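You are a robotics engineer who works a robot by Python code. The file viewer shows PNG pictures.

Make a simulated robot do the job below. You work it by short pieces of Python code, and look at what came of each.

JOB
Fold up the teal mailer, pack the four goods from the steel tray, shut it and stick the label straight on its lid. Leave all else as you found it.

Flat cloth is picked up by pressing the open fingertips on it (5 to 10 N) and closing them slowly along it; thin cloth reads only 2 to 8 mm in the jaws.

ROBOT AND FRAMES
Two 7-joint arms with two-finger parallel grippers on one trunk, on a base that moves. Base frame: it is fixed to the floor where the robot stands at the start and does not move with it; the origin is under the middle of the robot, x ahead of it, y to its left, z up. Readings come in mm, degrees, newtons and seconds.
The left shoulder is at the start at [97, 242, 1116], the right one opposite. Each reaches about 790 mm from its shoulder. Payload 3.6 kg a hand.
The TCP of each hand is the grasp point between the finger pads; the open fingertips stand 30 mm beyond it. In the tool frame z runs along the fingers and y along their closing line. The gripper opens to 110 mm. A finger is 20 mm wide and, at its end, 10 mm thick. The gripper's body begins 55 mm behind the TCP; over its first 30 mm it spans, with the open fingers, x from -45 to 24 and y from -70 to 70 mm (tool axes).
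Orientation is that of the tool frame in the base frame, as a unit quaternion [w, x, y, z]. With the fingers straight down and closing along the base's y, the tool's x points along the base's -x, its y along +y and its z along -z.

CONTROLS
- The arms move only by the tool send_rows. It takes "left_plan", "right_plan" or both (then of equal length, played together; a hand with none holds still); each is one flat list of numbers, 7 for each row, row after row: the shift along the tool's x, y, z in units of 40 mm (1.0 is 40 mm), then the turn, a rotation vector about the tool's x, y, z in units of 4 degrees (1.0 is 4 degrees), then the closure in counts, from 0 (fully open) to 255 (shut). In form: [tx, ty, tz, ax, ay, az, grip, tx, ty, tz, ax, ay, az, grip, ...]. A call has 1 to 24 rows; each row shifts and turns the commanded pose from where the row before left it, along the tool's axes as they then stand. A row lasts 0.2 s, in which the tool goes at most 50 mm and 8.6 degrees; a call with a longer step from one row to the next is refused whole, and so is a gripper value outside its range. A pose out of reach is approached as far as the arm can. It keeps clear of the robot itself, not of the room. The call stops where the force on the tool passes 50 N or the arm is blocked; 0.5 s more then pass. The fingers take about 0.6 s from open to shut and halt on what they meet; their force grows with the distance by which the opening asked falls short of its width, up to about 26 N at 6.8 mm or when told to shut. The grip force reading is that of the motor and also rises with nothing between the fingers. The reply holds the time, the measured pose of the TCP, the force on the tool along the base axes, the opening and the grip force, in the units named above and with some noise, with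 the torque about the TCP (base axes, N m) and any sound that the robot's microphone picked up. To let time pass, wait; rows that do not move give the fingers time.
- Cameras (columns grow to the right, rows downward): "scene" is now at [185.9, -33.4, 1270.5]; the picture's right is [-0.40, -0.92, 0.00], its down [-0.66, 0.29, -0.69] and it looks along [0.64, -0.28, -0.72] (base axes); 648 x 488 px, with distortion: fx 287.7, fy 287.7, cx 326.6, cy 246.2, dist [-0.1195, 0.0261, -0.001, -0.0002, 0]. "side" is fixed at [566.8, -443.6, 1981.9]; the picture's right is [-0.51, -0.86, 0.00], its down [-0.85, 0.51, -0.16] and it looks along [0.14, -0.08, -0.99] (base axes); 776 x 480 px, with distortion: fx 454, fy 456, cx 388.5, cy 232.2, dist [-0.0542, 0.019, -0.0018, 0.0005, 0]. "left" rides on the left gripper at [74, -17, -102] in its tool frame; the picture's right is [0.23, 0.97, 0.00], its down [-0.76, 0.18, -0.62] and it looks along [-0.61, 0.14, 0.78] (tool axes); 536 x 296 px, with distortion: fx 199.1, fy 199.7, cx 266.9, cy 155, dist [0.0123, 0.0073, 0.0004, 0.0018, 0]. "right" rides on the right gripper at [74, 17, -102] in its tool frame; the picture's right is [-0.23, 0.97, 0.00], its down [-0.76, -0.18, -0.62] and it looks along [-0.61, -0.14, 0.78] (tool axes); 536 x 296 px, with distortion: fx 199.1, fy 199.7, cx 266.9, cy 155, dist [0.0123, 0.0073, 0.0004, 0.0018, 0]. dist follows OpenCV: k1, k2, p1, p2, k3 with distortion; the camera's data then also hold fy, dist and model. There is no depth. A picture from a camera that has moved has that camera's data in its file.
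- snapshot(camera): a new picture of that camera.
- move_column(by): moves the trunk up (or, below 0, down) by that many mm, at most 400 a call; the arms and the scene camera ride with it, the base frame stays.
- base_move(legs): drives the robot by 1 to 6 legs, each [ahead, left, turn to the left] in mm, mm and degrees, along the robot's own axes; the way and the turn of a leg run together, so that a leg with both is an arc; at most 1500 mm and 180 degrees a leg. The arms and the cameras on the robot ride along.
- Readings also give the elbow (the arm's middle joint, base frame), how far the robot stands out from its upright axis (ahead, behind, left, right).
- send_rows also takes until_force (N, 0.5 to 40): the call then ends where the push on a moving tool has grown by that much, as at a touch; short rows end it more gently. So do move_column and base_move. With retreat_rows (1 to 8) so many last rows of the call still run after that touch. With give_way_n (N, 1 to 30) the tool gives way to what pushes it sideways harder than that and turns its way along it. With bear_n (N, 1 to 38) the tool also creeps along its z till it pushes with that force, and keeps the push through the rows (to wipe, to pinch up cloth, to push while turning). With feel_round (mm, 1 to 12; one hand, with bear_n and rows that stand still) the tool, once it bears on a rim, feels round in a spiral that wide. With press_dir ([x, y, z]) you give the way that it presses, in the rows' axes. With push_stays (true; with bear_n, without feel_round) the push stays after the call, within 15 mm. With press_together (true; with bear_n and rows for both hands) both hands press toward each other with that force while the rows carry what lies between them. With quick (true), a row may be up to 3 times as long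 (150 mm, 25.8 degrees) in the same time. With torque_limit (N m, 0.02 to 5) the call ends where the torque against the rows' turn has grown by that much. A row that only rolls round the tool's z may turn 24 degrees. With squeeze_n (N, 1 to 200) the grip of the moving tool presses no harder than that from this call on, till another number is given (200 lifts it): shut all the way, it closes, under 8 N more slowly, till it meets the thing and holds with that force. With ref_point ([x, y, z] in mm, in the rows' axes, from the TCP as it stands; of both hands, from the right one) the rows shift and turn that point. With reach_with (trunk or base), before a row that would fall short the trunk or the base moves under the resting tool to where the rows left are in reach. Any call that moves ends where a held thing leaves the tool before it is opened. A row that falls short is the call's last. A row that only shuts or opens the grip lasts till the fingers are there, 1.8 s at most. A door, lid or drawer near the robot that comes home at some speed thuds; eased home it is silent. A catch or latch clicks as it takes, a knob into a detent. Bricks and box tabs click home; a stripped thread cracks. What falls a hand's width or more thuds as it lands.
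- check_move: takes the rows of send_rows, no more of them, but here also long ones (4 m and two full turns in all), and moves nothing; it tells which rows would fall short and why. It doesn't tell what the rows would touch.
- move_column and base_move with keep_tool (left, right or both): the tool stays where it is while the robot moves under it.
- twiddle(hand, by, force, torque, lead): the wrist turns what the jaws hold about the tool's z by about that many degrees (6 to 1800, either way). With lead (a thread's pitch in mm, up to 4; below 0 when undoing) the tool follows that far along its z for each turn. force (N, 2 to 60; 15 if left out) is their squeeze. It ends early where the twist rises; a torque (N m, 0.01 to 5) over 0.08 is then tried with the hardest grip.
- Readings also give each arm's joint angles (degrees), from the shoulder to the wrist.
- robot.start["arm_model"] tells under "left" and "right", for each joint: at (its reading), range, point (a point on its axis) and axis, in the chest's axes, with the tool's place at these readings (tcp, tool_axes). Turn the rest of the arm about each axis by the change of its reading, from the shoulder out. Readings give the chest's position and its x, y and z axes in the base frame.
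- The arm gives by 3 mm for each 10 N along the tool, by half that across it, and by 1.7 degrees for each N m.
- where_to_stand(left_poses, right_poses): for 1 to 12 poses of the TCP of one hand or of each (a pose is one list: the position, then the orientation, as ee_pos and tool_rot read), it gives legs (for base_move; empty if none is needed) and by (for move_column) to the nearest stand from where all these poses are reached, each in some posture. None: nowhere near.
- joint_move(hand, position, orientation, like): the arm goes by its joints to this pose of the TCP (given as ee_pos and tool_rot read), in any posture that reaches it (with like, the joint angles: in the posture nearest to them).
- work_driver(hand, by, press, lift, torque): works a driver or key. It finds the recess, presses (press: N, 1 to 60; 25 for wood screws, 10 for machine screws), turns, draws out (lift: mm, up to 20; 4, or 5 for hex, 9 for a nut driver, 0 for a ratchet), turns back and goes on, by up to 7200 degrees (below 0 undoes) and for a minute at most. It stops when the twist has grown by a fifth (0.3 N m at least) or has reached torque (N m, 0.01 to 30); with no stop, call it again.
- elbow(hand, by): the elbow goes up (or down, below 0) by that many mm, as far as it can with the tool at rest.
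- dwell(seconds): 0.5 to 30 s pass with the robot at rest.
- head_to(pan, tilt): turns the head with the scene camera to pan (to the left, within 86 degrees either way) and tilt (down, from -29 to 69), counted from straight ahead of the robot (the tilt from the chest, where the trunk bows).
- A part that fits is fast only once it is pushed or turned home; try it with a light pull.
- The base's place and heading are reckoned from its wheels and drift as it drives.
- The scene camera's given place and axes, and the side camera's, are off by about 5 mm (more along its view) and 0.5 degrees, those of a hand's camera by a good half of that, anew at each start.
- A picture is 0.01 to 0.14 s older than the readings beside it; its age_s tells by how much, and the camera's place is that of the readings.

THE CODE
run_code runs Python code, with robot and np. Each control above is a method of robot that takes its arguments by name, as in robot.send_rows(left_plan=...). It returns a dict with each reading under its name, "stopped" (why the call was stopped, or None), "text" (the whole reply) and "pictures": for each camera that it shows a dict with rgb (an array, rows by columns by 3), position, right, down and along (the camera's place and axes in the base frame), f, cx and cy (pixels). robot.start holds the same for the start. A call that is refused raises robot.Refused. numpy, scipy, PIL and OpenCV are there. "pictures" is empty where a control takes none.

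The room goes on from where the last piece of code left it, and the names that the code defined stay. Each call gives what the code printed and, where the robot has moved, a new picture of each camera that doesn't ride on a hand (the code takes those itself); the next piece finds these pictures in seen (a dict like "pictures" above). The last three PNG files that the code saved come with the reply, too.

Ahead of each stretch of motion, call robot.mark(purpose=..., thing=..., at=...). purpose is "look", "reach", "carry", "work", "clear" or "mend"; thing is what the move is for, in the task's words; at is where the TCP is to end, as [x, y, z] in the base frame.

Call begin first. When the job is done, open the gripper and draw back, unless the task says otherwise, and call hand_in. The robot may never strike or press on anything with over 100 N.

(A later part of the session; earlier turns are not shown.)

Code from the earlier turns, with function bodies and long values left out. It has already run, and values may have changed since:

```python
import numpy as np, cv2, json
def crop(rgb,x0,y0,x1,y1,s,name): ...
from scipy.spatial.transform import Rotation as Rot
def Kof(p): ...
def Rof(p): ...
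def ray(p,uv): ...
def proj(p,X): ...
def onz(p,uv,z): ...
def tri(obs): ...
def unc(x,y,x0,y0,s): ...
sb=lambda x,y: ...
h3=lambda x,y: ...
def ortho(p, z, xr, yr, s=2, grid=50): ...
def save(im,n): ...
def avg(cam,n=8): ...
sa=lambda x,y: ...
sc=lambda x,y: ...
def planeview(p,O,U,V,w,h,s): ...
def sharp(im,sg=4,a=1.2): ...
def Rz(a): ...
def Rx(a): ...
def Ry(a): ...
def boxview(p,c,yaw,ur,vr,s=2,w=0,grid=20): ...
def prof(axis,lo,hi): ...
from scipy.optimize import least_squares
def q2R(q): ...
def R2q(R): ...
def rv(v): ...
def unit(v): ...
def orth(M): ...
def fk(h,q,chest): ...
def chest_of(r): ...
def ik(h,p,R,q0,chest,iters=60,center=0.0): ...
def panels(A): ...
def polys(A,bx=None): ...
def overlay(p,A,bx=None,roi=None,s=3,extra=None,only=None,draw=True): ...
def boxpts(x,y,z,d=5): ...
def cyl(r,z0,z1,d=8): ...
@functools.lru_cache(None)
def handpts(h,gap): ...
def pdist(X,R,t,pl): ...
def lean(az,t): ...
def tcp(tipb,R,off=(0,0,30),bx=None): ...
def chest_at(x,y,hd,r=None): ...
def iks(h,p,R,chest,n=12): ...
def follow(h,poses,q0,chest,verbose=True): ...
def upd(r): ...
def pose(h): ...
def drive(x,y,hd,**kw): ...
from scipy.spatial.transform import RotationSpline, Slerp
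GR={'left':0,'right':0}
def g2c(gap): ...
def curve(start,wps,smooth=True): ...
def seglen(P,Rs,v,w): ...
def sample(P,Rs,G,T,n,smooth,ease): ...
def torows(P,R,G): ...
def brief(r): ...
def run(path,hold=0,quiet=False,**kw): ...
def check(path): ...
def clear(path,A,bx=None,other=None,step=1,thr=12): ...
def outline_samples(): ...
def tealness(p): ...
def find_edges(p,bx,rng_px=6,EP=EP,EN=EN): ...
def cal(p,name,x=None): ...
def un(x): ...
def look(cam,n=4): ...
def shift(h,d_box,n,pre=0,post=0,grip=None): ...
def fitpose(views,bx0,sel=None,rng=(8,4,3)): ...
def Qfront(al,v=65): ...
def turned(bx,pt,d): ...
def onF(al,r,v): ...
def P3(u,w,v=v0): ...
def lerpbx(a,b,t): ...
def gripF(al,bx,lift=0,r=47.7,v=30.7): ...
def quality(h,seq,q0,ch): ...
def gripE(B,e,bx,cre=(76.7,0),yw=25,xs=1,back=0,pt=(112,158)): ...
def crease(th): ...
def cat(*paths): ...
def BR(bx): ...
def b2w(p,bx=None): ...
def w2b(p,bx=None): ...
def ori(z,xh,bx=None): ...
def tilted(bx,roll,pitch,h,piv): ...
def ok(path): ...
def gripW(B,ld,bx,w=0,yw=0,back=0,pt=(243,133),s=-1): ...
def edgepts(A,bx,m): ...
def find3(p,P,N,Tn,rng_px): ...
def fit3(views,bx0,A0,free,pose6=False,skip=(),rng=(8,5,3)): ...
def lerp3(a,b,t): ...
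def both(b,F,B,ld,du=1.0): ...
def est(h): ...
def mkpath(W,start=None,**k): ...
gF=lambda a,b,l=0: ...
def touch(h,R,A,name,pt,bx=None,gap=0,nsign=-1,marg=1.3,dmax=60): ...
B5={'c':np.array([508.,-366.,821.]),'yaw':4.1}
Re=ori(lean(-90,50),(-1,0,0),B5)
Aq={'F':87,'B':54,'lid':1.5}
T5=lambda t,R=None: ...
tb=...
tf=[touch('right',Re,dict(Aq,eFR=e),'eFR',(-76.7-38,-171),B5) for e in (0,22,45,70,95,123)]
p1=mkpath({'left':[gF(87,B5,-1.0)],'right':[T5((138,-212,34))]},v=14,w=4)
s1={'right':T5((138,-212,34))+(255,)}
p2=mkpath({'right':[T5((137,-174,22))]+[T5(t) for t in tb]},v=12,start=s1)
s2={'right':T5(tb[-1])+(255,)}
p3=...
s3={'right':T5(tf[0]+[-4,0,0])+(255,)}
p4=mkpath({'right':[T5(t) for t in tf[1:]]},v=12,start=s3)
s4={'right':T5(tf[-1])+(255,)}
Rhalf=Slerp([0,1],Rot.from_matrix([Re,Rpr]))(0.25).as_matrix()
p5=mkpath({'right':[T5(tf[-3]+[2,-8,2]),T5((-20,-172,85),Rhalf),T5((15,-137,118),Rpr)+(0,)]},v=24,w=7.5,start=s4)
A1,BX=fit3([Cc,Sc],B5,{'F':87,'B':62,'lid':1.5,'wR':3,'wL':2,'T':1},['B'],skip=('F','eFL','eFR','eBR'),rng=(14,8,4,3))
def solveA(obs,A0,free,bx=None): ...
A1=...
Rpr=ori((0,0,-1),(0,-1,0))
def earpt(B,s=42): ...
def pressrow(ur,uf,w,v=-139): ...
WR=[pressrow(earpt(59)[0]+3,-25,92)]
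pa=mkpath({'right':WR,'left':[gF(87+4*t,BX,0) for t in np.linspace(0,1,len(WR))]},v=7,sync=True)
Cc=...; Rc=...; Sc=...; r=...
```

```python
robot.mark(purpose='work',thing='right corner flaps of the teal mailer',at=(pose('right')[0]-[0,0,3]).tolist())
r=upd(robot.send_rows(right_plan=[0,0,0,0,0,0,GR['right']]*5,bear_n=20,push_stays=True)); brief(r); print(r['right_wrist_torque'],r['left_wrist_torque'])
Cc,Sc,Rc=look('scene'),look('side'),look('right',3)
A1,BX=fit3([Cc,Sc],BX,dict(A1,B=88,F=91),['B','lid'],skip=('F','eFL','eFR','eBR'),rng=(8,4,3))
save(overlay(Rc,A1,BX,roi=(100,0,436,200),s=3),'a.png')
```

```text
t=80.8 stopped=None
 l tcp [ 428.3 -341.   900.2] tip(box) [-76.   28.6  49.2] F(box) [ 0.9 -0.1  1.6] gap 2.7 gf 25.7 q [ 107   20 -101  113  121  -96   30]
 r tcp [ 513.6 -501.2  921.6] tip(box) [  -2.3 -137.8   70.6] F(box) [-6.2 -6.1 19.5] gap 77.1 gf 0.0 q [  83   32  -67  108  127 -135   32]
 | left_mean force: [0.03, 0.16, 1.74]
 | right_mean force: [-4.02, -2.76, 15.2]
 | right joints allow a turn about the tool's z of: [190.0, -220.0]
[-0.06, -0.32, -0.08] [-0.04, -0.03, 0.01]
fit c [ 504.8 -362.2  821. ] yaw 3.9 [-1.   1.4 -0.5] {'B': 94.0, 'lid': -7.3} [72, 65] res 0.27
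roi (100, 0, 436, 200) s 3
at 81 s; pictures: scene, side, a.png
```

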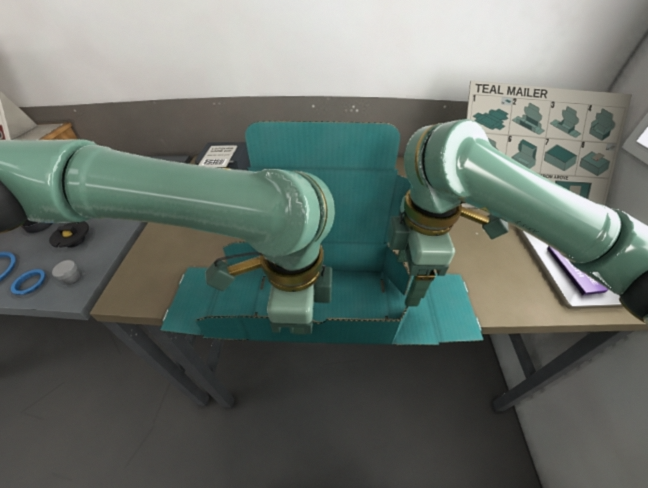

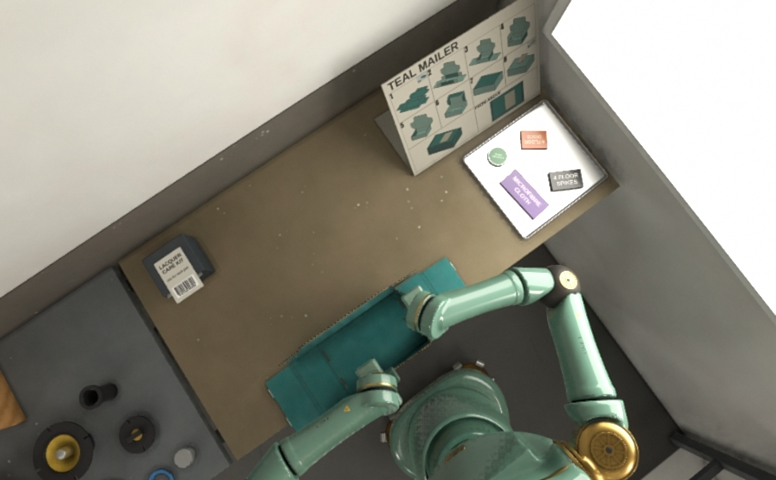

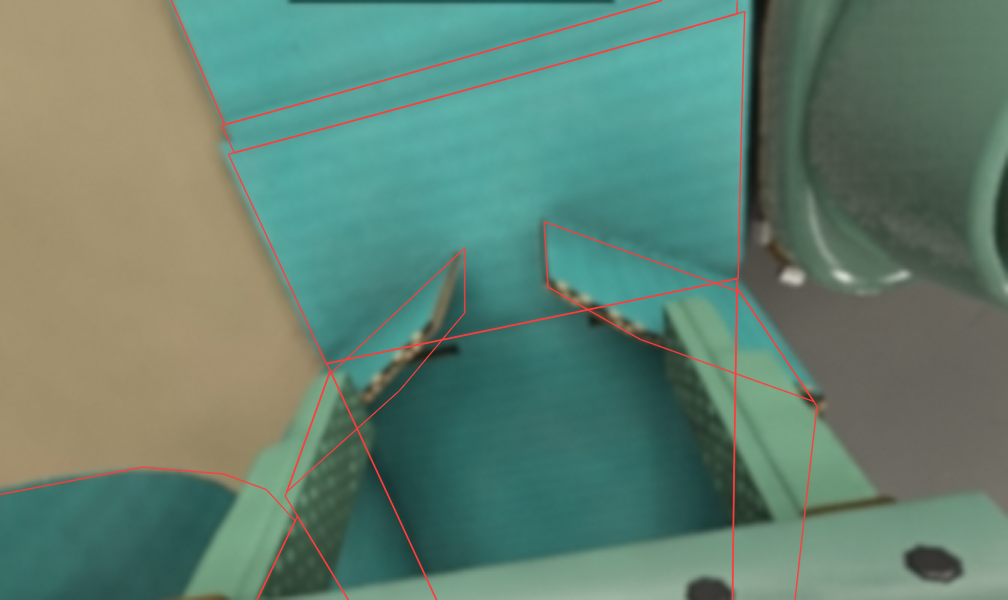

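```python
A1.update(B=89.5,lid=0,F=91,eBR=60,eFR=58)
BX={'c':np.array([505.3,-363.,821.]),'yaw':4.2}
def one(h,g,A,gap=0,thr=14): clear({h:([g[0]]*2,[g[1]]*2,[g2c(gap)]*2)},A,thr=thr)
TT=lambda t,R:(tcp(t,R),R)
Rv=ori(lean(100,12),(-1,0,0))
es=(0,25,50,75,100,122,142,158,170)
tfl=[touch('left',Rv,dict(A1,eFL=e),'eFL',(-76.7-42,117.7+54)) for e in es]
for e,t_ in zip(es,tfl): print(e,t_,end=' ');one('left',TT(t_,Rv),dict(A1,eFL=e))
Rb=[ori(lean(az,tl),(-1,0.3*(az-100)/40,0)) for az,tl in [(100,52),(104,52),(110,50),(116,48),(122,46),(128,44),(134,42),(138,42),(140,42)]]
tbl=[touch('left',R,dict(A1,eBL=e),'eBL',(76.7+38,117.7+54)) for e,R in zip(es,Rb)]
for e,t_,R in zip(es,tbl,Rb): print(e,t_,end=' ');one('left',TT(t_,R),dict(A1,eBL=e,eFL=85))
```

```text
0 [-87.5 171.7  42.2] near: {('l', 'fing', 'eFL'): (1.5, 1)}
25 [-66.7 173.   41.8] near: {('l', 'fing', 'eFL'): (1.9, 1)}
50 [-44.6 164.3  41.4] near: {('l', 'fing', 'eFL'): (1.7, 1)}
75 [-27.3 144.7  41.1] near: {('l', 'fing', 'eFL'): (1.5, 0)}
100 [-20.5 121.1  41. ] near: {('l', 'fing', 'eFL'): (1.5, 0)}
122 [-22.  102.2  41.1] near: {('l', 'fing', 'eFL'): (1.6, 1)}
142 [-29.7  85.3  41.2] near: {('l', 'fing', 'eFL'): (1.7, 0)}
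158 [-41.8  73.3  41.4] near: {('l', 'fing', 'eFL'): (1.8, 1)}
170 [-52.8  67.   41.6] near: {('l', 'fing', 'F'): (10.3, 1), ('l', 'fing', 'eFL'): (1.5, 0)}
0 [ 93.5 171.7  37.9] near: {('l', 'fing', 'eBL'): (1.7, 1)}
25 [ 66.9 172.6  38.1] near: {('l', 'fing', 'eBL'): (1.6, 0)}
50 [ 45.  163.5  38.3] near: {('l', 'fing', 'eBL'): (1.5, 0)}
75 [ 28.2 144.2  38.4] near: {('l', 'fing', 'eBL'): (1.7, 0)}
100 [ 22.3 117.2  38.5] near: {('l', 'fing', 'eFL'): (5.6, 0), ('l', 'fing', 'eBL'): (1.4, 0)}
122 [25.1 98.8 38.5] near: {('l', 'fing', 'eFL'): (4.4, 0), ('l', 'fing', 'eBL'): (1.6, 1)}
142 [34.3 82.5 38.4] near: {('l', 'fing', 'eFL'): (12.8, 0), ('l', 'fing', 'eBL'): (1.9, 1)}
158 [47.1 71.6 38.3] near: {('l', 'fing', 'eBL'): (1.9, 1), ('l', 'body', 'F'): (13.8, 0)}
170 [56.8 66.4 38.2] near: {('l', 'fing', 'B'): (9.4, 1), ('l', 'fing', 'eBL'): (1.8, 0), ('l', 'body', 'F'): (4.8, 1), ('l', 'body', 'eFL'): (6.8, 1)}
at 81 s; pictures: none, as the robot has not moved
```

```python
Rb=[ori(lean(az,tl),(-1,0.3*(az-100)/40,0)) for az,tl in [(100,52),(104,52),(110,50),(116,47),(122,44),(128,42),(134,39),(138,37),(142,35)]]
tbl=[touch('left',R,dict(A1,eBL=e),'eBL',(76.7+38,117.7+54)) for e,R in zip(es,Rb)]
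for e,t_,R in list(zip(es,tbl,Rb))[4:]: print(e,t_,end=' ');one('left',TT(t_,R),dict(A1,eBL=e))
pl,Rl=pose('left'); sl=Slerp([0,1],Rot.from_matrix([Rl,Rb[0]]))
q0=mkpath({'left':[(pl,Rl,g2c(16))]},n=1)
q1=mkpath({'left':[(pl+[0,0,40],Rl,g2c(16)),TT((-45,120,105),sl(.3).as_matrix())+(255,),TT((40,205,70),sl(.8).as_matrix()),TT((95,212,44),Rb[0]),TT(tbl[0]+[4,2,0],Rb[0])]},v=30,w=8,start={'left':(pl,Rl,g2c(16))})
q2=mkpath({'left':[TT(t,R) for t,R in zip(tbl[1:6],Rb[1:6])]},v=12,start={'left':TT(tbl[0]+[4,2,0],Rb[0])+(255,)})
q3=mkpath({'left':[TT(t,R) for t,R in zip(tbl[6:],Rb[6:])]},v=5,ease=False,start={'left':TT(tbl[5],Rb[5])+(255,)})
clear(q1,A1,thr=14)
if ok(cat(q0,q1,q2,q3)):
    robot.mark(purpose='reach',thing='left back corner flap of the teal mailer',at=q1['left'][0][-1].tolist())
    r=run(cat(q0,q1),quiet=True); print(r['stopped'],r['right_force'])
    robot.mark(purpose='work',thing='left back corner flap of the teal mailer',at=q3['left'][0][-1].tolist())
    r=run(q2,quiet=True); print(r['stopped'],r['left_force'],r['right_force'])
    r=run(q3,until_force=4)
    Cc,Sc,Lc,Rc=look('scene',2),look('side',2),look('left',2),look('right',2)
    save(overlay(Lc,dict(A1,eBL=170),BX,roi=(0,0,536,230),s=2),'a.png')
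```

```text
100 [ 22.2 117.7  38.5] near: {('l', 'fing', 'eBL'): (1.5, 1)}
122 [24.9 99.3 38.5] near: {('l', 'fing', 'eBL'): (1.7, 0)}
142 [34.3 82.5 38.4] near: {('l', 'fing', 'eBL'): (1.5, 1)}
158 [46.6 71.8 38.3] near: {('l', 'fing', 'eBL'): (1.9, 1)}
170 [56.3 66.5 38.2] near: {('l', 'fing', 'B'): (9.4, 1), ('l', 'fing', 'eBL'): (1.7, 0)}
near: {('l', 'fing', 'F'): (7.8, 0), 'hands': (57.9, 1), ('l', 'fing', 'eBL'): (6.0, 18)}
rows 41 check: every row is in reach
None [-4.3, -5.1, 18.8]
None [1.4, 0.8, -0.3] [0.3, -3.4, 18.9]
t=90.6 stopped=None
 l tcp [ 541.6 -279.8  883.9] tip(box) [55.9 69.8 38.3] F(box) [-1.6  2.5 -0.2] gap 0.2 gf 20.6 q [ 96  41 -97 116  74 -65  88]
 r tcp [ 515.  -502.4  922.5] tip(box) [  -0.3 -139.7   71.5] F(box) [ 0.1 -4.9 19.3] gap 78.0 gf 0.0 q [  83   32  -67  107  128 -135   32]
 | left joints allow a turn about the tool's z of: [290.0, -90.0]
roi (0, 0, 536, 230) s 2
at 91 s; pictures: scene, side, a.png
```

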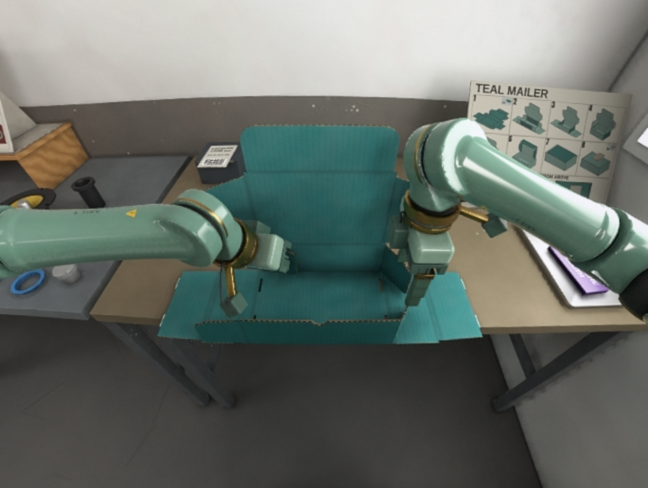

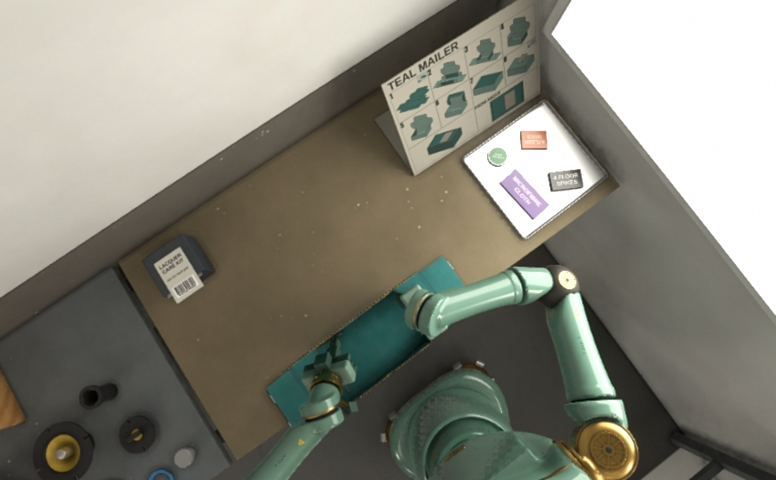

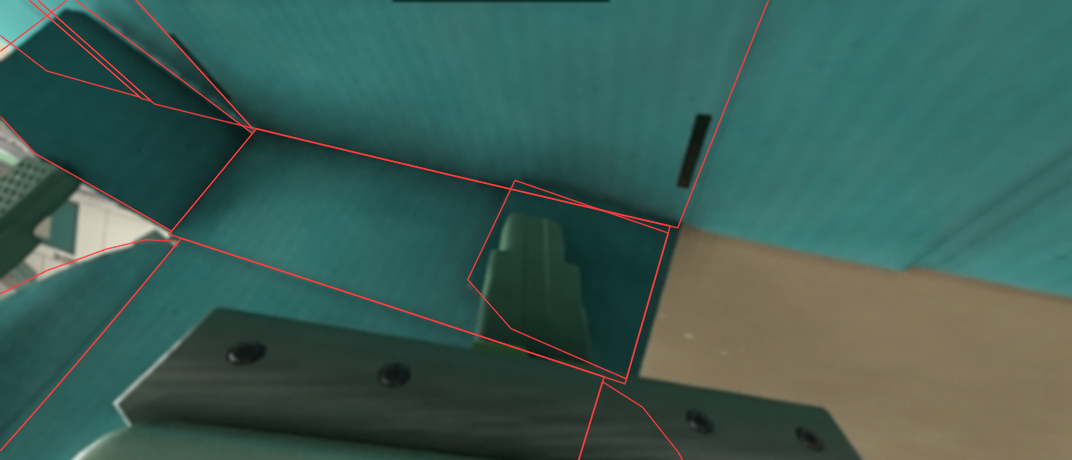

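```python
A1,BX=fit3([Cc,Sc],BX,A1,['B'],skip=('F','eFL','eFR','eBR','eBL'),rng=(5,3))
sl=Slerp([0,1],Rot.from_matrix([Rb[-1],Rv]))
q1=mkpath({'left':[TT(tbl[6],sl(.1).as_matrix()),TT(tbl[4]+[-2,0,3],sl(.3).as_matrix()),TT((5,150,60),sl(.5).as_matrix()),TT((-55,176,84),sl(.8).as_matrix()),TT((-91,175,80),Rv),TT((-93,172,44),Rv)]},v=22,w=7)
clear(q1,dict(A1,eBL=85),thr=10)
if ok(q1):
    robot.mark(purpose='reach',thing='left front corner flap of the teal mailer',at=q1['left'][0][-1].tolist())
    r=run(q1)
    Cc,Sc,Lc,Rc=look('scene',2),look('side',2),look('left',2),look('right',2)
    A1['eBL']=85
    save(overlay(Lc,A1,BX,roi=(0,0,536,230),s=2),'a.png')
    save(overlay(Cc,A1,BX,roi=(200,210,330,350),s=5),'b.png')
```

```text
fit c [ 502.5 -360.7  821. ] yaw 5.7 [-2.8  2.3  1.5] {'B': 90.7} [79, 47] res 0.32
near: {('l', 'fing', 'B'): (4.0, 0), ('l', 'body', 'lid'): (8.1, 0), ('l', 'body', 'wL'): (8.4, 0), ('l', 'fing', 'eBL'): (0.0, 3), ('l', 'fing', 'eFL'): (6.8, 11)}
rows 11 check: every row is in reach
t=93.9 stopped=None
 l tcp [ 389.9 -194.1  892.7] tip(box) [-94.4 170.9  42.4] F(box) [0.2 0.1 0.6] gap 0.2 gf 20.0 q [ 107   58 -104  134  110  -82   98]
 r tcp [ 514.9 -502.3  922.5] tip(box) [  -1.7 -142.1   71.5] F(box) [-0.  -3.4 19.6] gap 77.9 gf 0.1 q [  83   32  -67  107  128 -135   32]
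 | left joints allow a turn about the tool's z of: [280.0, -80.0]
roi (0, 0, 536, 230) s 2
roi (200, 210, 330, 350) s 5
at 94 s; pictures: scene, side, a.png, b.png
```

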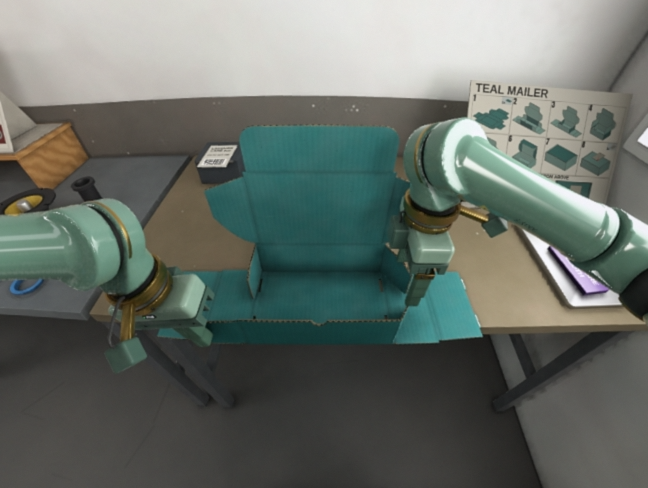

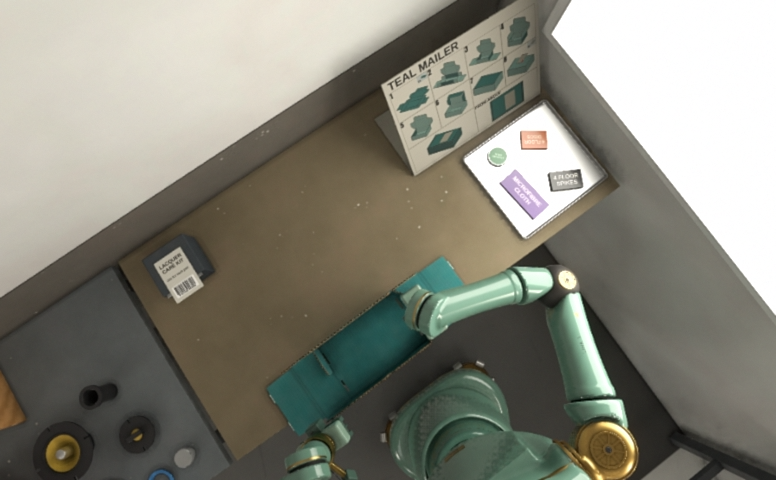

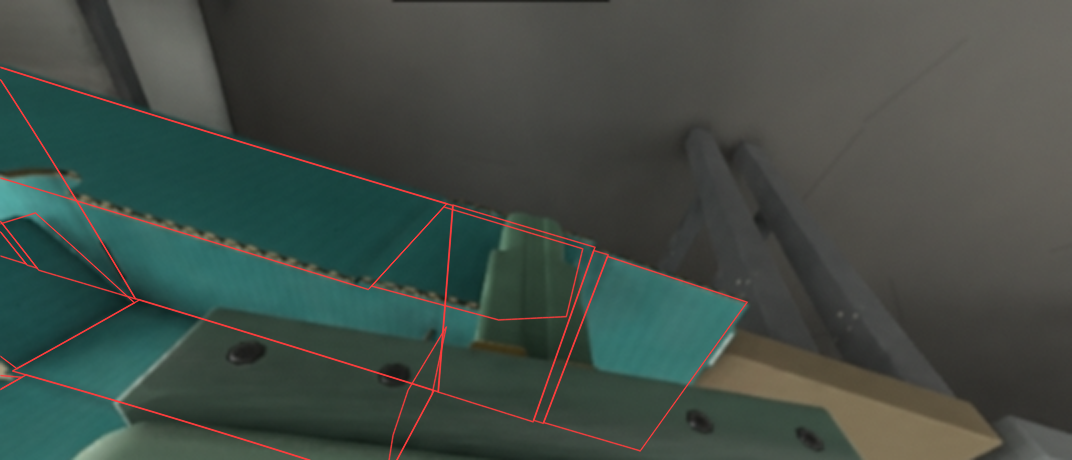

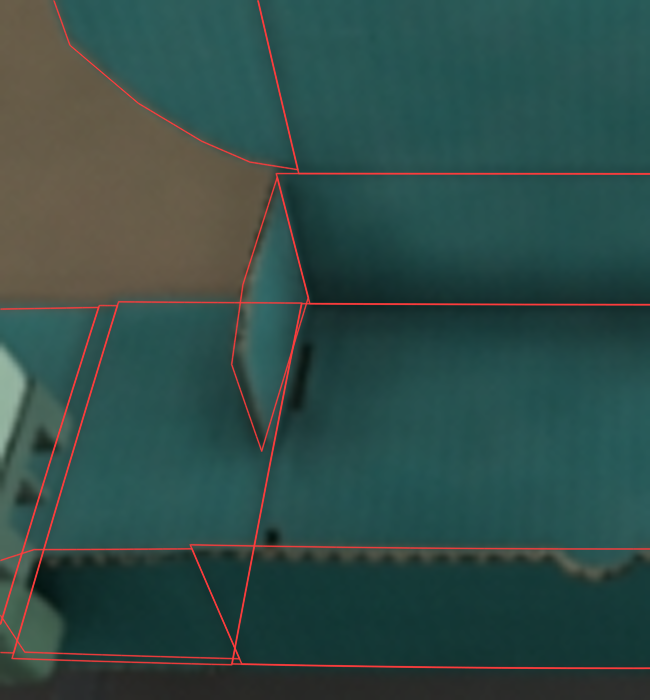

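```python
A1.update(F=89,eBL=88)
Rv=ori(lean(100,12),(-1,0,0))
es2=(0,25,50,75,100,122,142,158,171)
tfl=[touch('left',Rv,dict(A1,eFL=e),'eFL',(-76.7-40,117.7+53)) for e in es2]
q2=mkpath({'left':[TT(t,Rv) for t in tfl[1:]]},v=11)
Rs=ori(lean(90,45),(-1,0,0)); sl=Slerp([0,1],Rot.from_matrix([Rv,Rs]))
q3=mkpath({'left':[TT(tfl[6],Rv),TT(tfl[4]+[2,0,1],Rv),TT((-24,160,44),sl(.15).as_matrix()),TT((-45,240,38),sl(.6).as_matrix()),TT((-64,300,22),Rs)]},v=24,w=7,start={'left':TT(tfl[-1],Rv)+(255,)})
clear(q2,dict(A1,eFL=180),thr=8);clear(q3,dict(A1,eFL=88),thr=8)
if ok(cat(q2,q3)):
    robot.mark(purpose='work',thing='left front corner flap of the teal mailer',at=q2['left'][0][-1].tolist())
    r=run(q2,hold=2)
    Lc=look('left',1); a=overlay(Lc,dict(A1,eFL=171),BX,roi=(0,0,536,230),s=1.5)
    robot.mark(purpose='reach',thing='left side wall of the teal mailer',at=q3['left'][0][-1].tolist())
    r=run(q3)
    Cc,Sc,Lc,Rc=look('scene',4),look('side',4),look('left',2),look('right',2)
    A1['eFL']=88
    A1,BX=fit3([Cc,Sc],BX,A1,['B','lid','wL'],skip=('F','eFL','eFR','eBR','eBL'),rng=(5,3))
    save(np.vstack([a,overlay(Lc,A1,BX,roi=(0,0,536,230),s=1.5)]),'a.png')
    save(overlay(Cc,A1,BX,roi=(150,160,330,350),s=4),'b.png')
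```

```text
near: {}
near: {('l', 'fing', 'eFL'): (0.0, 3)}
rows 28 check: every row is in reach
t=97.8 stopped=None
 l tcp [ 439.8 -294.5  891.8] tip(box) [-54.8  65.9  41.5] F(box) [ 1.9 -0.7  0.8] gap 0.2 gf 20.4 q [ 108   35 -104  120  110  -79  107]
 r tcp [ 514.9 -502.4  921. ] tip(box) [  -1.8 -142.2   70. ] F(box) [-2.1 -2.  18.9] gap 78.3 gf 0.0 q [  83   32  -67  107  128 -135   31]
 | left_mean force: [1.49, 1.09, 0.61]
 | right_mean force: [-1.51, -2.52, 19.12]
 | left joints allow a turn about the tool's z of: [290.0, -70.0]
roi (0, 0, 536, 230) s 1.5
t=100.7 stopped=None
 l tcp [408.6 -46.1 864.6] tip(box) [-61.9 301.2  22.4] F(box) [ 0.   0.2 -1. ] gap 0.2 gf 20.5 q [ 86  83 -94 105 150 -71  22]
 r tcp [ 515.2 -502.8  920.8] tip(box) [  -1.5 -142.6   69.8] F(box) [-0.9 -2.9 17.9] gap 78.2 gf 0.1 q [  83   32  -67  107  128 -135   31]
 | left joints allow a turn about the tool's z of: [190.0, -150.0]
fit c [ 503.3 -357.3  821. ] yaw 5.4 [ 0.8  3.4 -0.3] {'B': 89.8, 'lid': 3.2, 'wL': 3.6} [88, 46] res 0.40
roi (0, 0, 536, 230) s 1.5
roi (150, 160, 330, 350) s 4
at 101 s; pictures: scene, side, a.png, b.png
```

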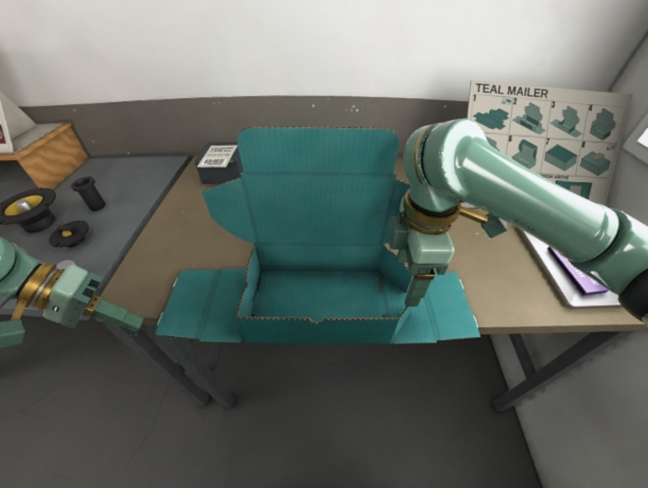

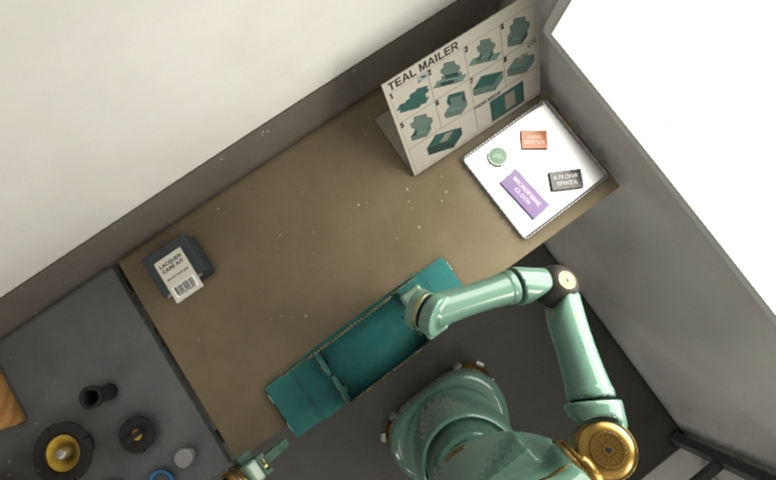

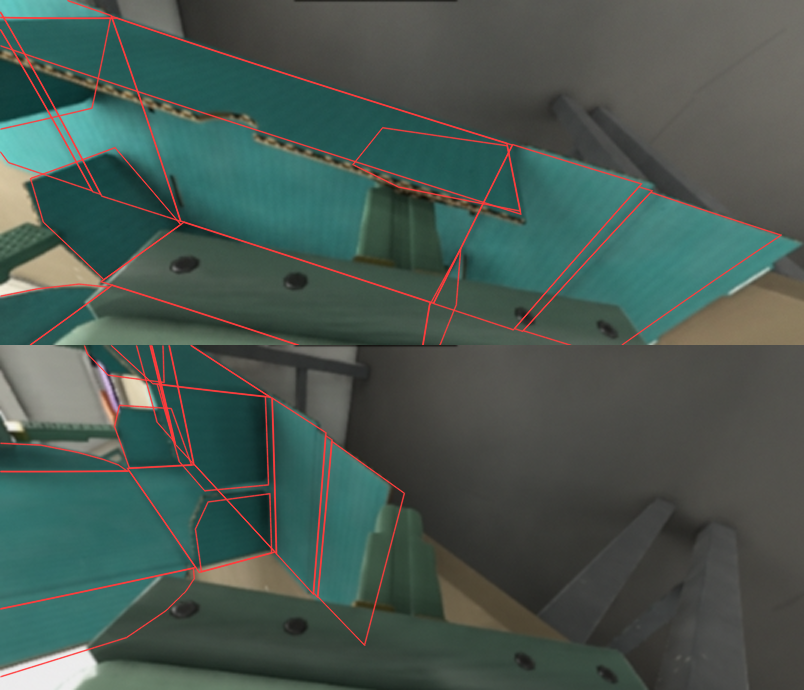

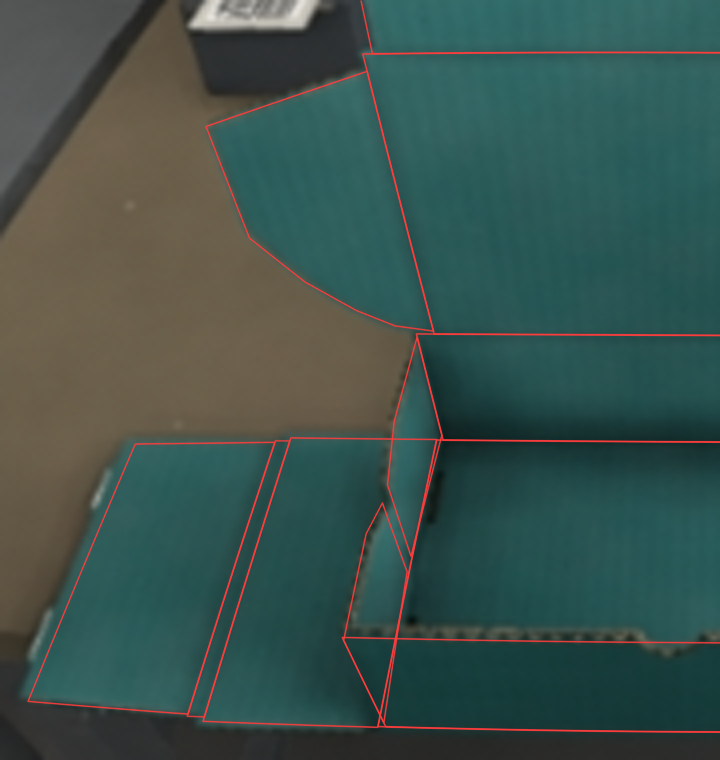

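```python
A1,BX=fit3([Cc,Sc],BX,A1,['B','lid','wL','oL'],skip=('F','eFL','eFR','eBR','eBL'),rng=(4,3))
save(overlay(Rc,A1,BX,roi=(130,30,400,190),s=4),'a.png')
save(overlay(Sc,A1,BX,roi=(255,310,375,445),s=7),'b.png')
```

```text
fit c [ 501.8 -357.7  821. ] yaw 5.8 [-1.5 -0.4  0.4] {'B': 89.1, 'lid': 3.8, 'wL': 1.7, 'oL': 3.3} [87, 45] res 0.25
roi (130, 30, 400, 190) s 4
roi (255, 310, 375, 445) s 7
at 101 s; pictures: a.png, b.png
```

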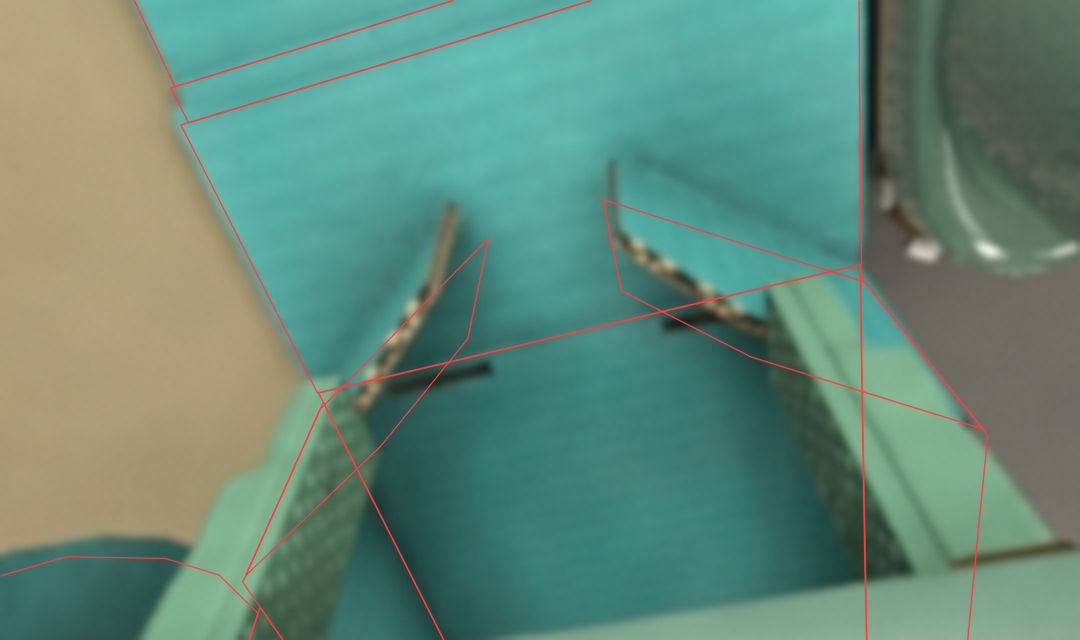

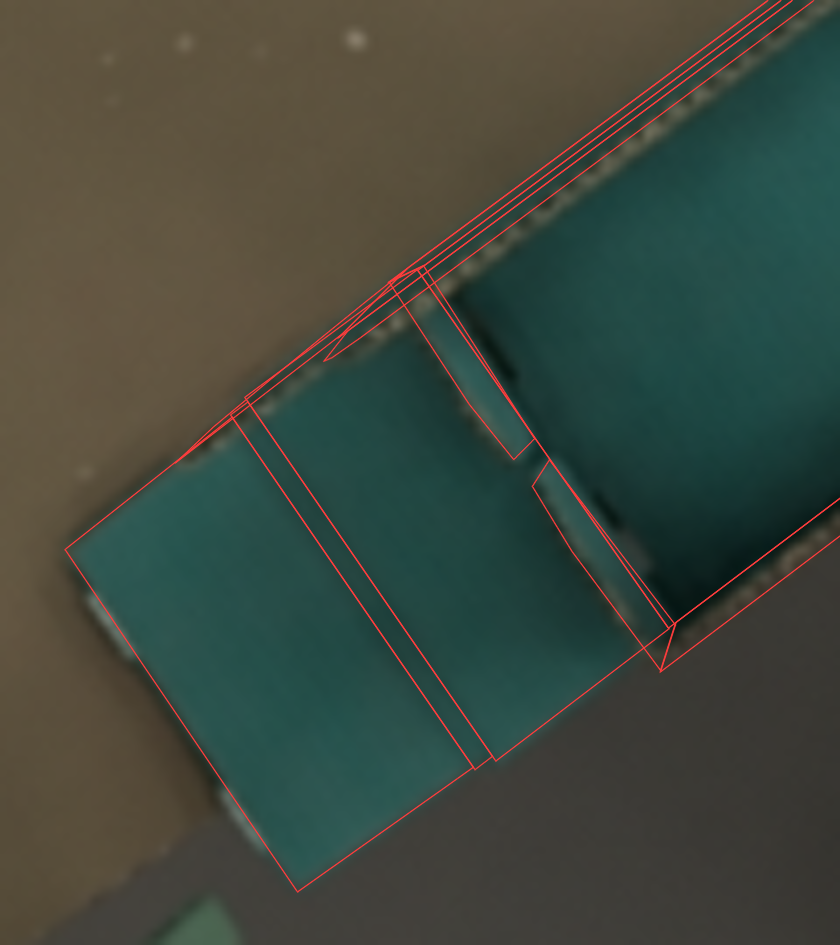

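```python
robot.mark(purpose='work',thing='right corner flaps of the teal mailer',at=(pose('right')[0]+[0,4,2]).tolist())
r=upd(robot.send_rows(right_plan=shift('right',(1,4,0),3,2,2,grip=round(g2c(83))),bear_n=13,push_stays=True)); brief(r); print(r['right_wrist_torque'])
Cc,Sc,Lc,Rc=look('scene',4),look('side',4),look('left',2),look('right',2)
A1,BX=fit3([Cc,Sc],BX,dict(A1,B=86),['B','lid','wL','oL'],skip=('F','eFL','eFR','eBR','eBL'),rng=(5,3))
save(overlay(Rc,dict(A1,eBR=52,eFR=52,F=88),BX,roi=(130,30,400,190),s=3),'a.png')
save(overlay(Sc,A1,BX,roi=(255,310,375,445),s=5),'b.png')
```

```text
t=102.7 stopped=None
 l tcp [408.2 -46.6 864.3] tip(box) [-61.7 297.7  22.1] F(box) [0.2 0.5 0.9] gap 0.2 gf 20.6 q [ 86  83 -94 105 150 -70  22]
 r tcp [ 517.1 -498.5  922.1] tip(box) [   1.1 -141.6   71.1] F(box) [-0.9 -4.8 13.9] gap 82.3 gf 0.0 q [  84   31  -67  107  128 -135   32]
 | left_mean force: [0.03, -0.05, -0.01]
 | right_mean force: [-0.34, -4.79, 14.07]
 | right joints allow a turn about the tool's z of: [190.0, -220.0]
[-0.09, -0.11, -0.02]
fit c [ 502.  -355.8  821. ] yaw 6.0 [0.2 1.9 0.3] {'B': 88.8, 'lid': 2.2, 'wL': 2.1, 'oL': 1.4} [87, 55] res 0.20
roi (130, 30, 400, 190) s 3
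roi (255, 310, 375, 445) s 5
at 103 s; pictures: scene, side, a.png, b.png
```

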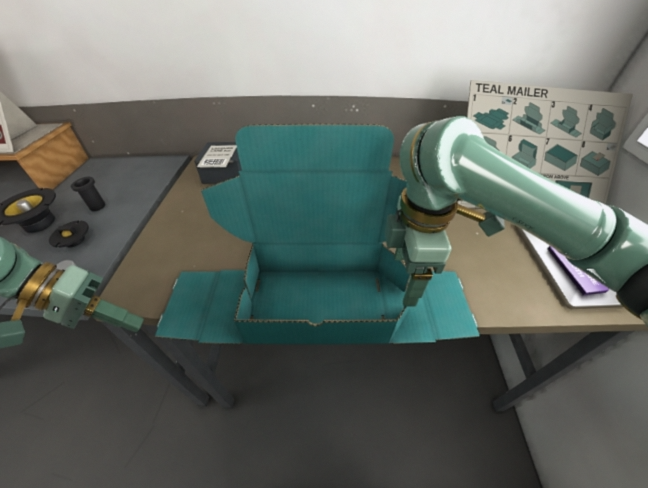

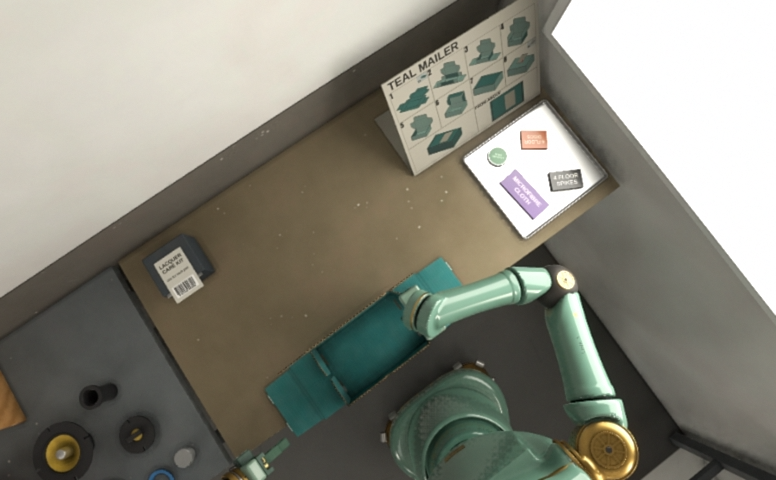

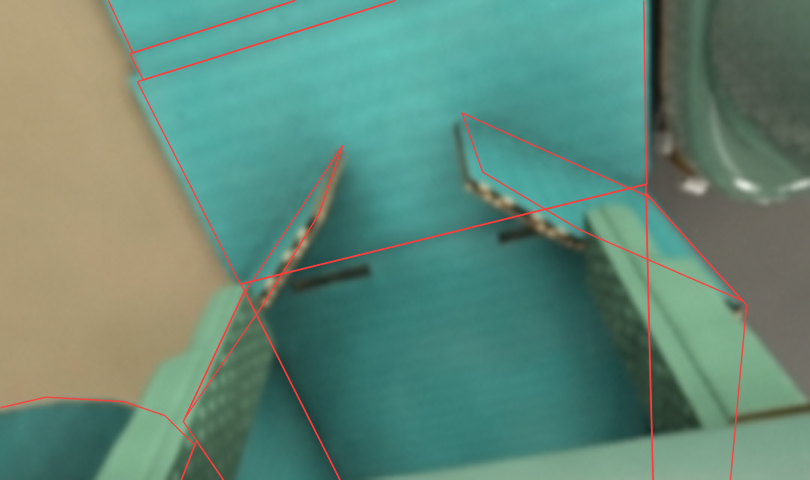

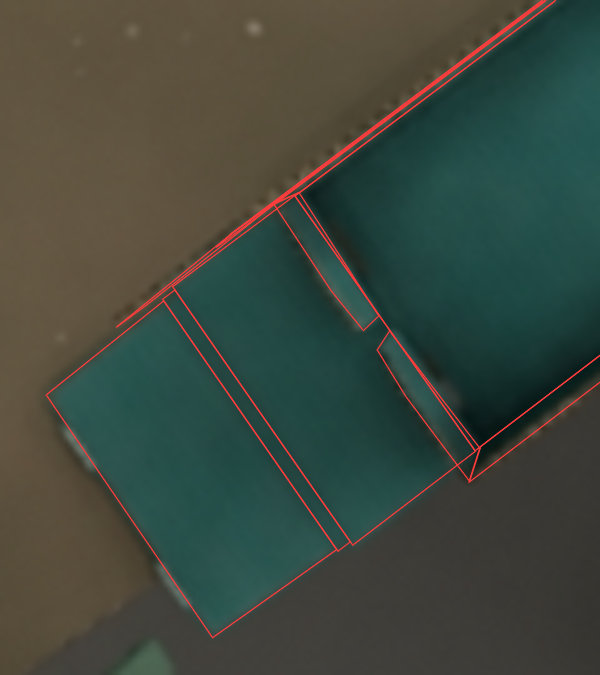

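```python
def side_p1(al,uc,ln,gap,s=1,d=None):
    "pose whose inner finger lifts the straight side wall to angle al"
    R=ori(lean(90*s,ln),(-1,0,0)); a=np.radians(al); e=np.array([0,s*np.cos(a),np.sin(a)]); n=np.array([0,-s*np.sin(a),np.cos(a)]); C=np.array([uc,s*121.,0])
    z=lean(90*s,ln)
    Q=C+155.2*e-1.3*n+d*z if d else C+135*e-1.3*n
    return tcp(Q,R,(0,-s*(gap/2+10),30)),R,g2c(gap)
def side_p2(gam,uc,ln,gap,r,s=1,al=92,vo=None):
    R=ori(lean(90*s,ln),(-1,0,0)); g1=min(gam/2,90-(al-90)); t1=np.radians(al-90+g1); t2=np.radians(al-90+gam); a=np.radians(al)
    K=np.array([uc,s*(121+74.7*np.cos(a)-7.5*np.sin(t1)),74.7*np.sin(a)+7.5*np.cos(t1)])
    Q=K+r*np.array([0,-s*np.sin(t2),np.cos(t2)])+1.3*np.array([0,s*np.cos(t2),np.sin(t2)])
    if vo is not None: gap=vo-s*Q[1]; off=gap/2
    else: off=gap/2+10
    return tcp(Q,R,(0,-s*off,30)),R,g2c(gap)
w0=side_p1(0,-64,45,0,d=16)
pre=(w0[0]+BR(BX)@[0,9,-2],w0[1],255)
WL=[side_p1(a,u,l,g,d=d) for a,u,l,g,d in [(3,-64,45,0,16),(12,-64,45,0,17),(24,-63,45,0,18),(36,-60,45,0,20),(48,-53,45,12,None),(60,-44,36,34,None),(74,-32,23,58,None),(88,-20,10,80,None)]]
q0=mkpath({'left':[pre]},v=14); q1=mkpath({'left':WL},v=14,w=6,start={'left':pre})
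clear(q0,A1,thr=15)
for a,w in zip((3,24,48,74,88),[WL[i] for i in (0,2,4,6,7)]): one('left',w,dict(A1,oL=a),gap=round(110*(1-w[2]/255)))
if ok(cat(q0,q1)):
    robot.mark(purpose='work',thing='left side wall of the teal mailer',at=WL[-1][0].tolist())
    r=run(cat(q0,q1),hold=1)
    Cc,Sc,Lc,Rc=look('scene',3),look('side',3),look('left',2),look('right',2)
    save(overlay(Cc,dict(A1,oL=88),BX,roi=(170,110,490,360),s=3),'b.png')
    save(overlay(Lc,dict(A1,oL=88),BX,roi=(0,0,536,230),s=2),'a.png')
```

```text
near: {('l', 'fing', 'iL'): (6.3, 2), ('l', 'body', 'table'): (9.5, 4)}
near: {('l', 'fing', 'iL'): (1.0, 1), ('l', 'body', 'table'): (11.7, 0)}
near: {('l', 'fing', 'iL'): (1.6, 1)}
near: {('l', 'fing', 'iL'): (1.3, 1)}
near: {('l', 'fing', 'iL'): (1.3, 0)}
near: {('l', 'fing', 'iL'): (1.3, 1)}
rows 20 check: every row is in reach
t=107.8 stopped=None
 l tcp [ 462.1 -177.4  976.6] tip(box) [-20.9 176.5 126. ] F(box) [ 1.8  1.  -0.3] gap 79.2 gf 0.0 q [117  52 -99 116 133 -96  91]
 r tcp [ 517. -498.  922.] tip(box) [  -0.  -142.9   71. ] F(box) [-1.5 -3.3 13. ] gap 82.4 gf 0.1 q [  84   32  -67  107  128 -135   32]
 | left joints allow a turn about the tool's z of: [310.0, -110.0]
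roi (170, 110, 490, 360) s 3
roi (0, 0, 536, 230) s 2
at 108 s; pictures: scene, side, b.png, a.png
```

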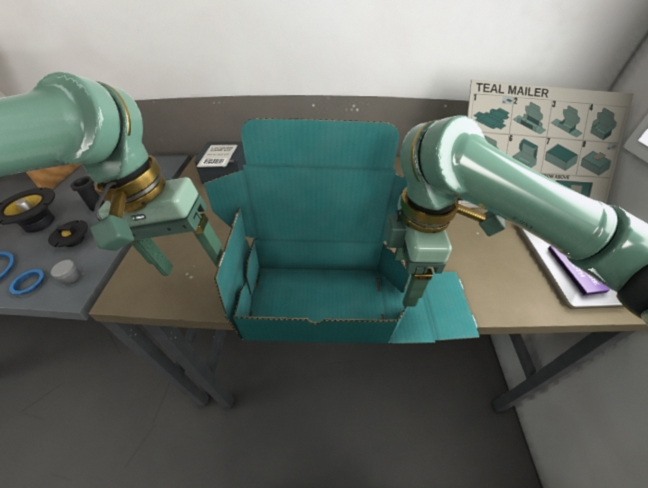

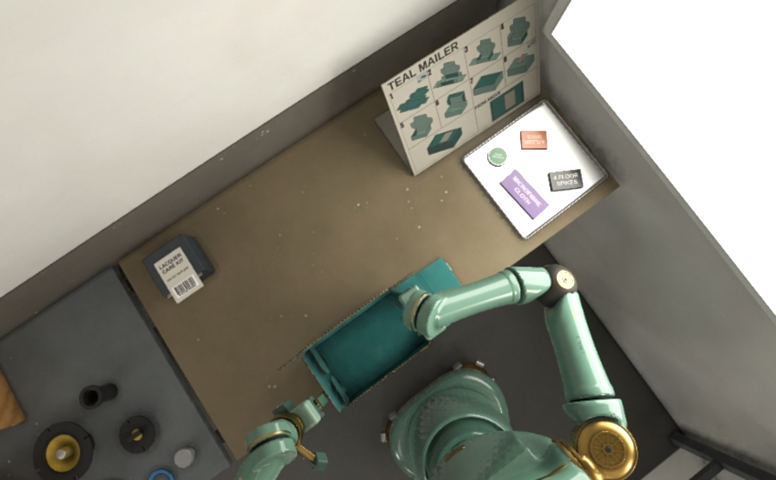

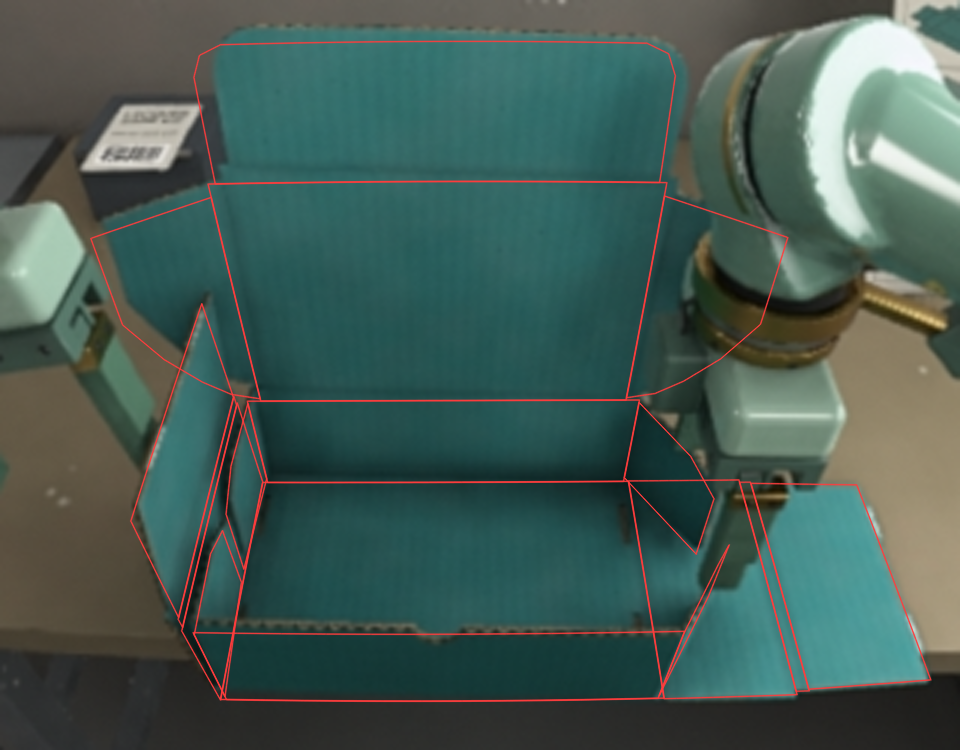

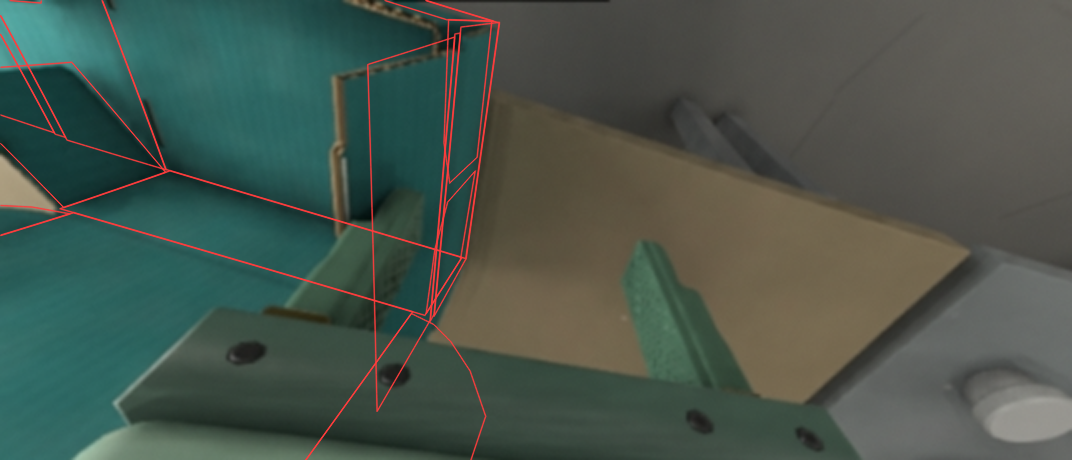

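```python
A2,bx=fit3([Cc,Sc],BX,dict(A1,oL=89,B=85),['B','lid','oR'],True,skip=('F','eFL','eFR','eBR','eBL','iL','sL','oL'),rng=(8,5,3))
print(np.degrees(Rot.from_matrix(Rz(bx['yaw']).T@BR(bx)).as_rotvec()))
save(overlay(Cc,A2,bx,roi=(200,190,330,350),s=5),'b.png')
save(overlay(Sc,A2,bx,roi=(270,250,480,430),s=4.5),'c.png')
save(overlay(Rc,dict(A2,eBR=55,eFR=55),bx,roi=(130,30,400,190),s=3),'a.png')
```

```text
fit c [ 504.9 -354.6  825. ] yaw 4.9 [ 2.8  1.2  4.   1.2  0.9 -1.1] {'B': 90.3, 'lid': 0.4, 'oR': 1.4} [60, 40] res 0.11
[ 1.3  0.8 -0. ]
roi (200, 190, 330, 350) s 5
roi (270, 250, 480, 430) s 4.5
roi (130, 30, 400, 190) s 3
at 108 s; pictures: b.png, c.png, a.png
```

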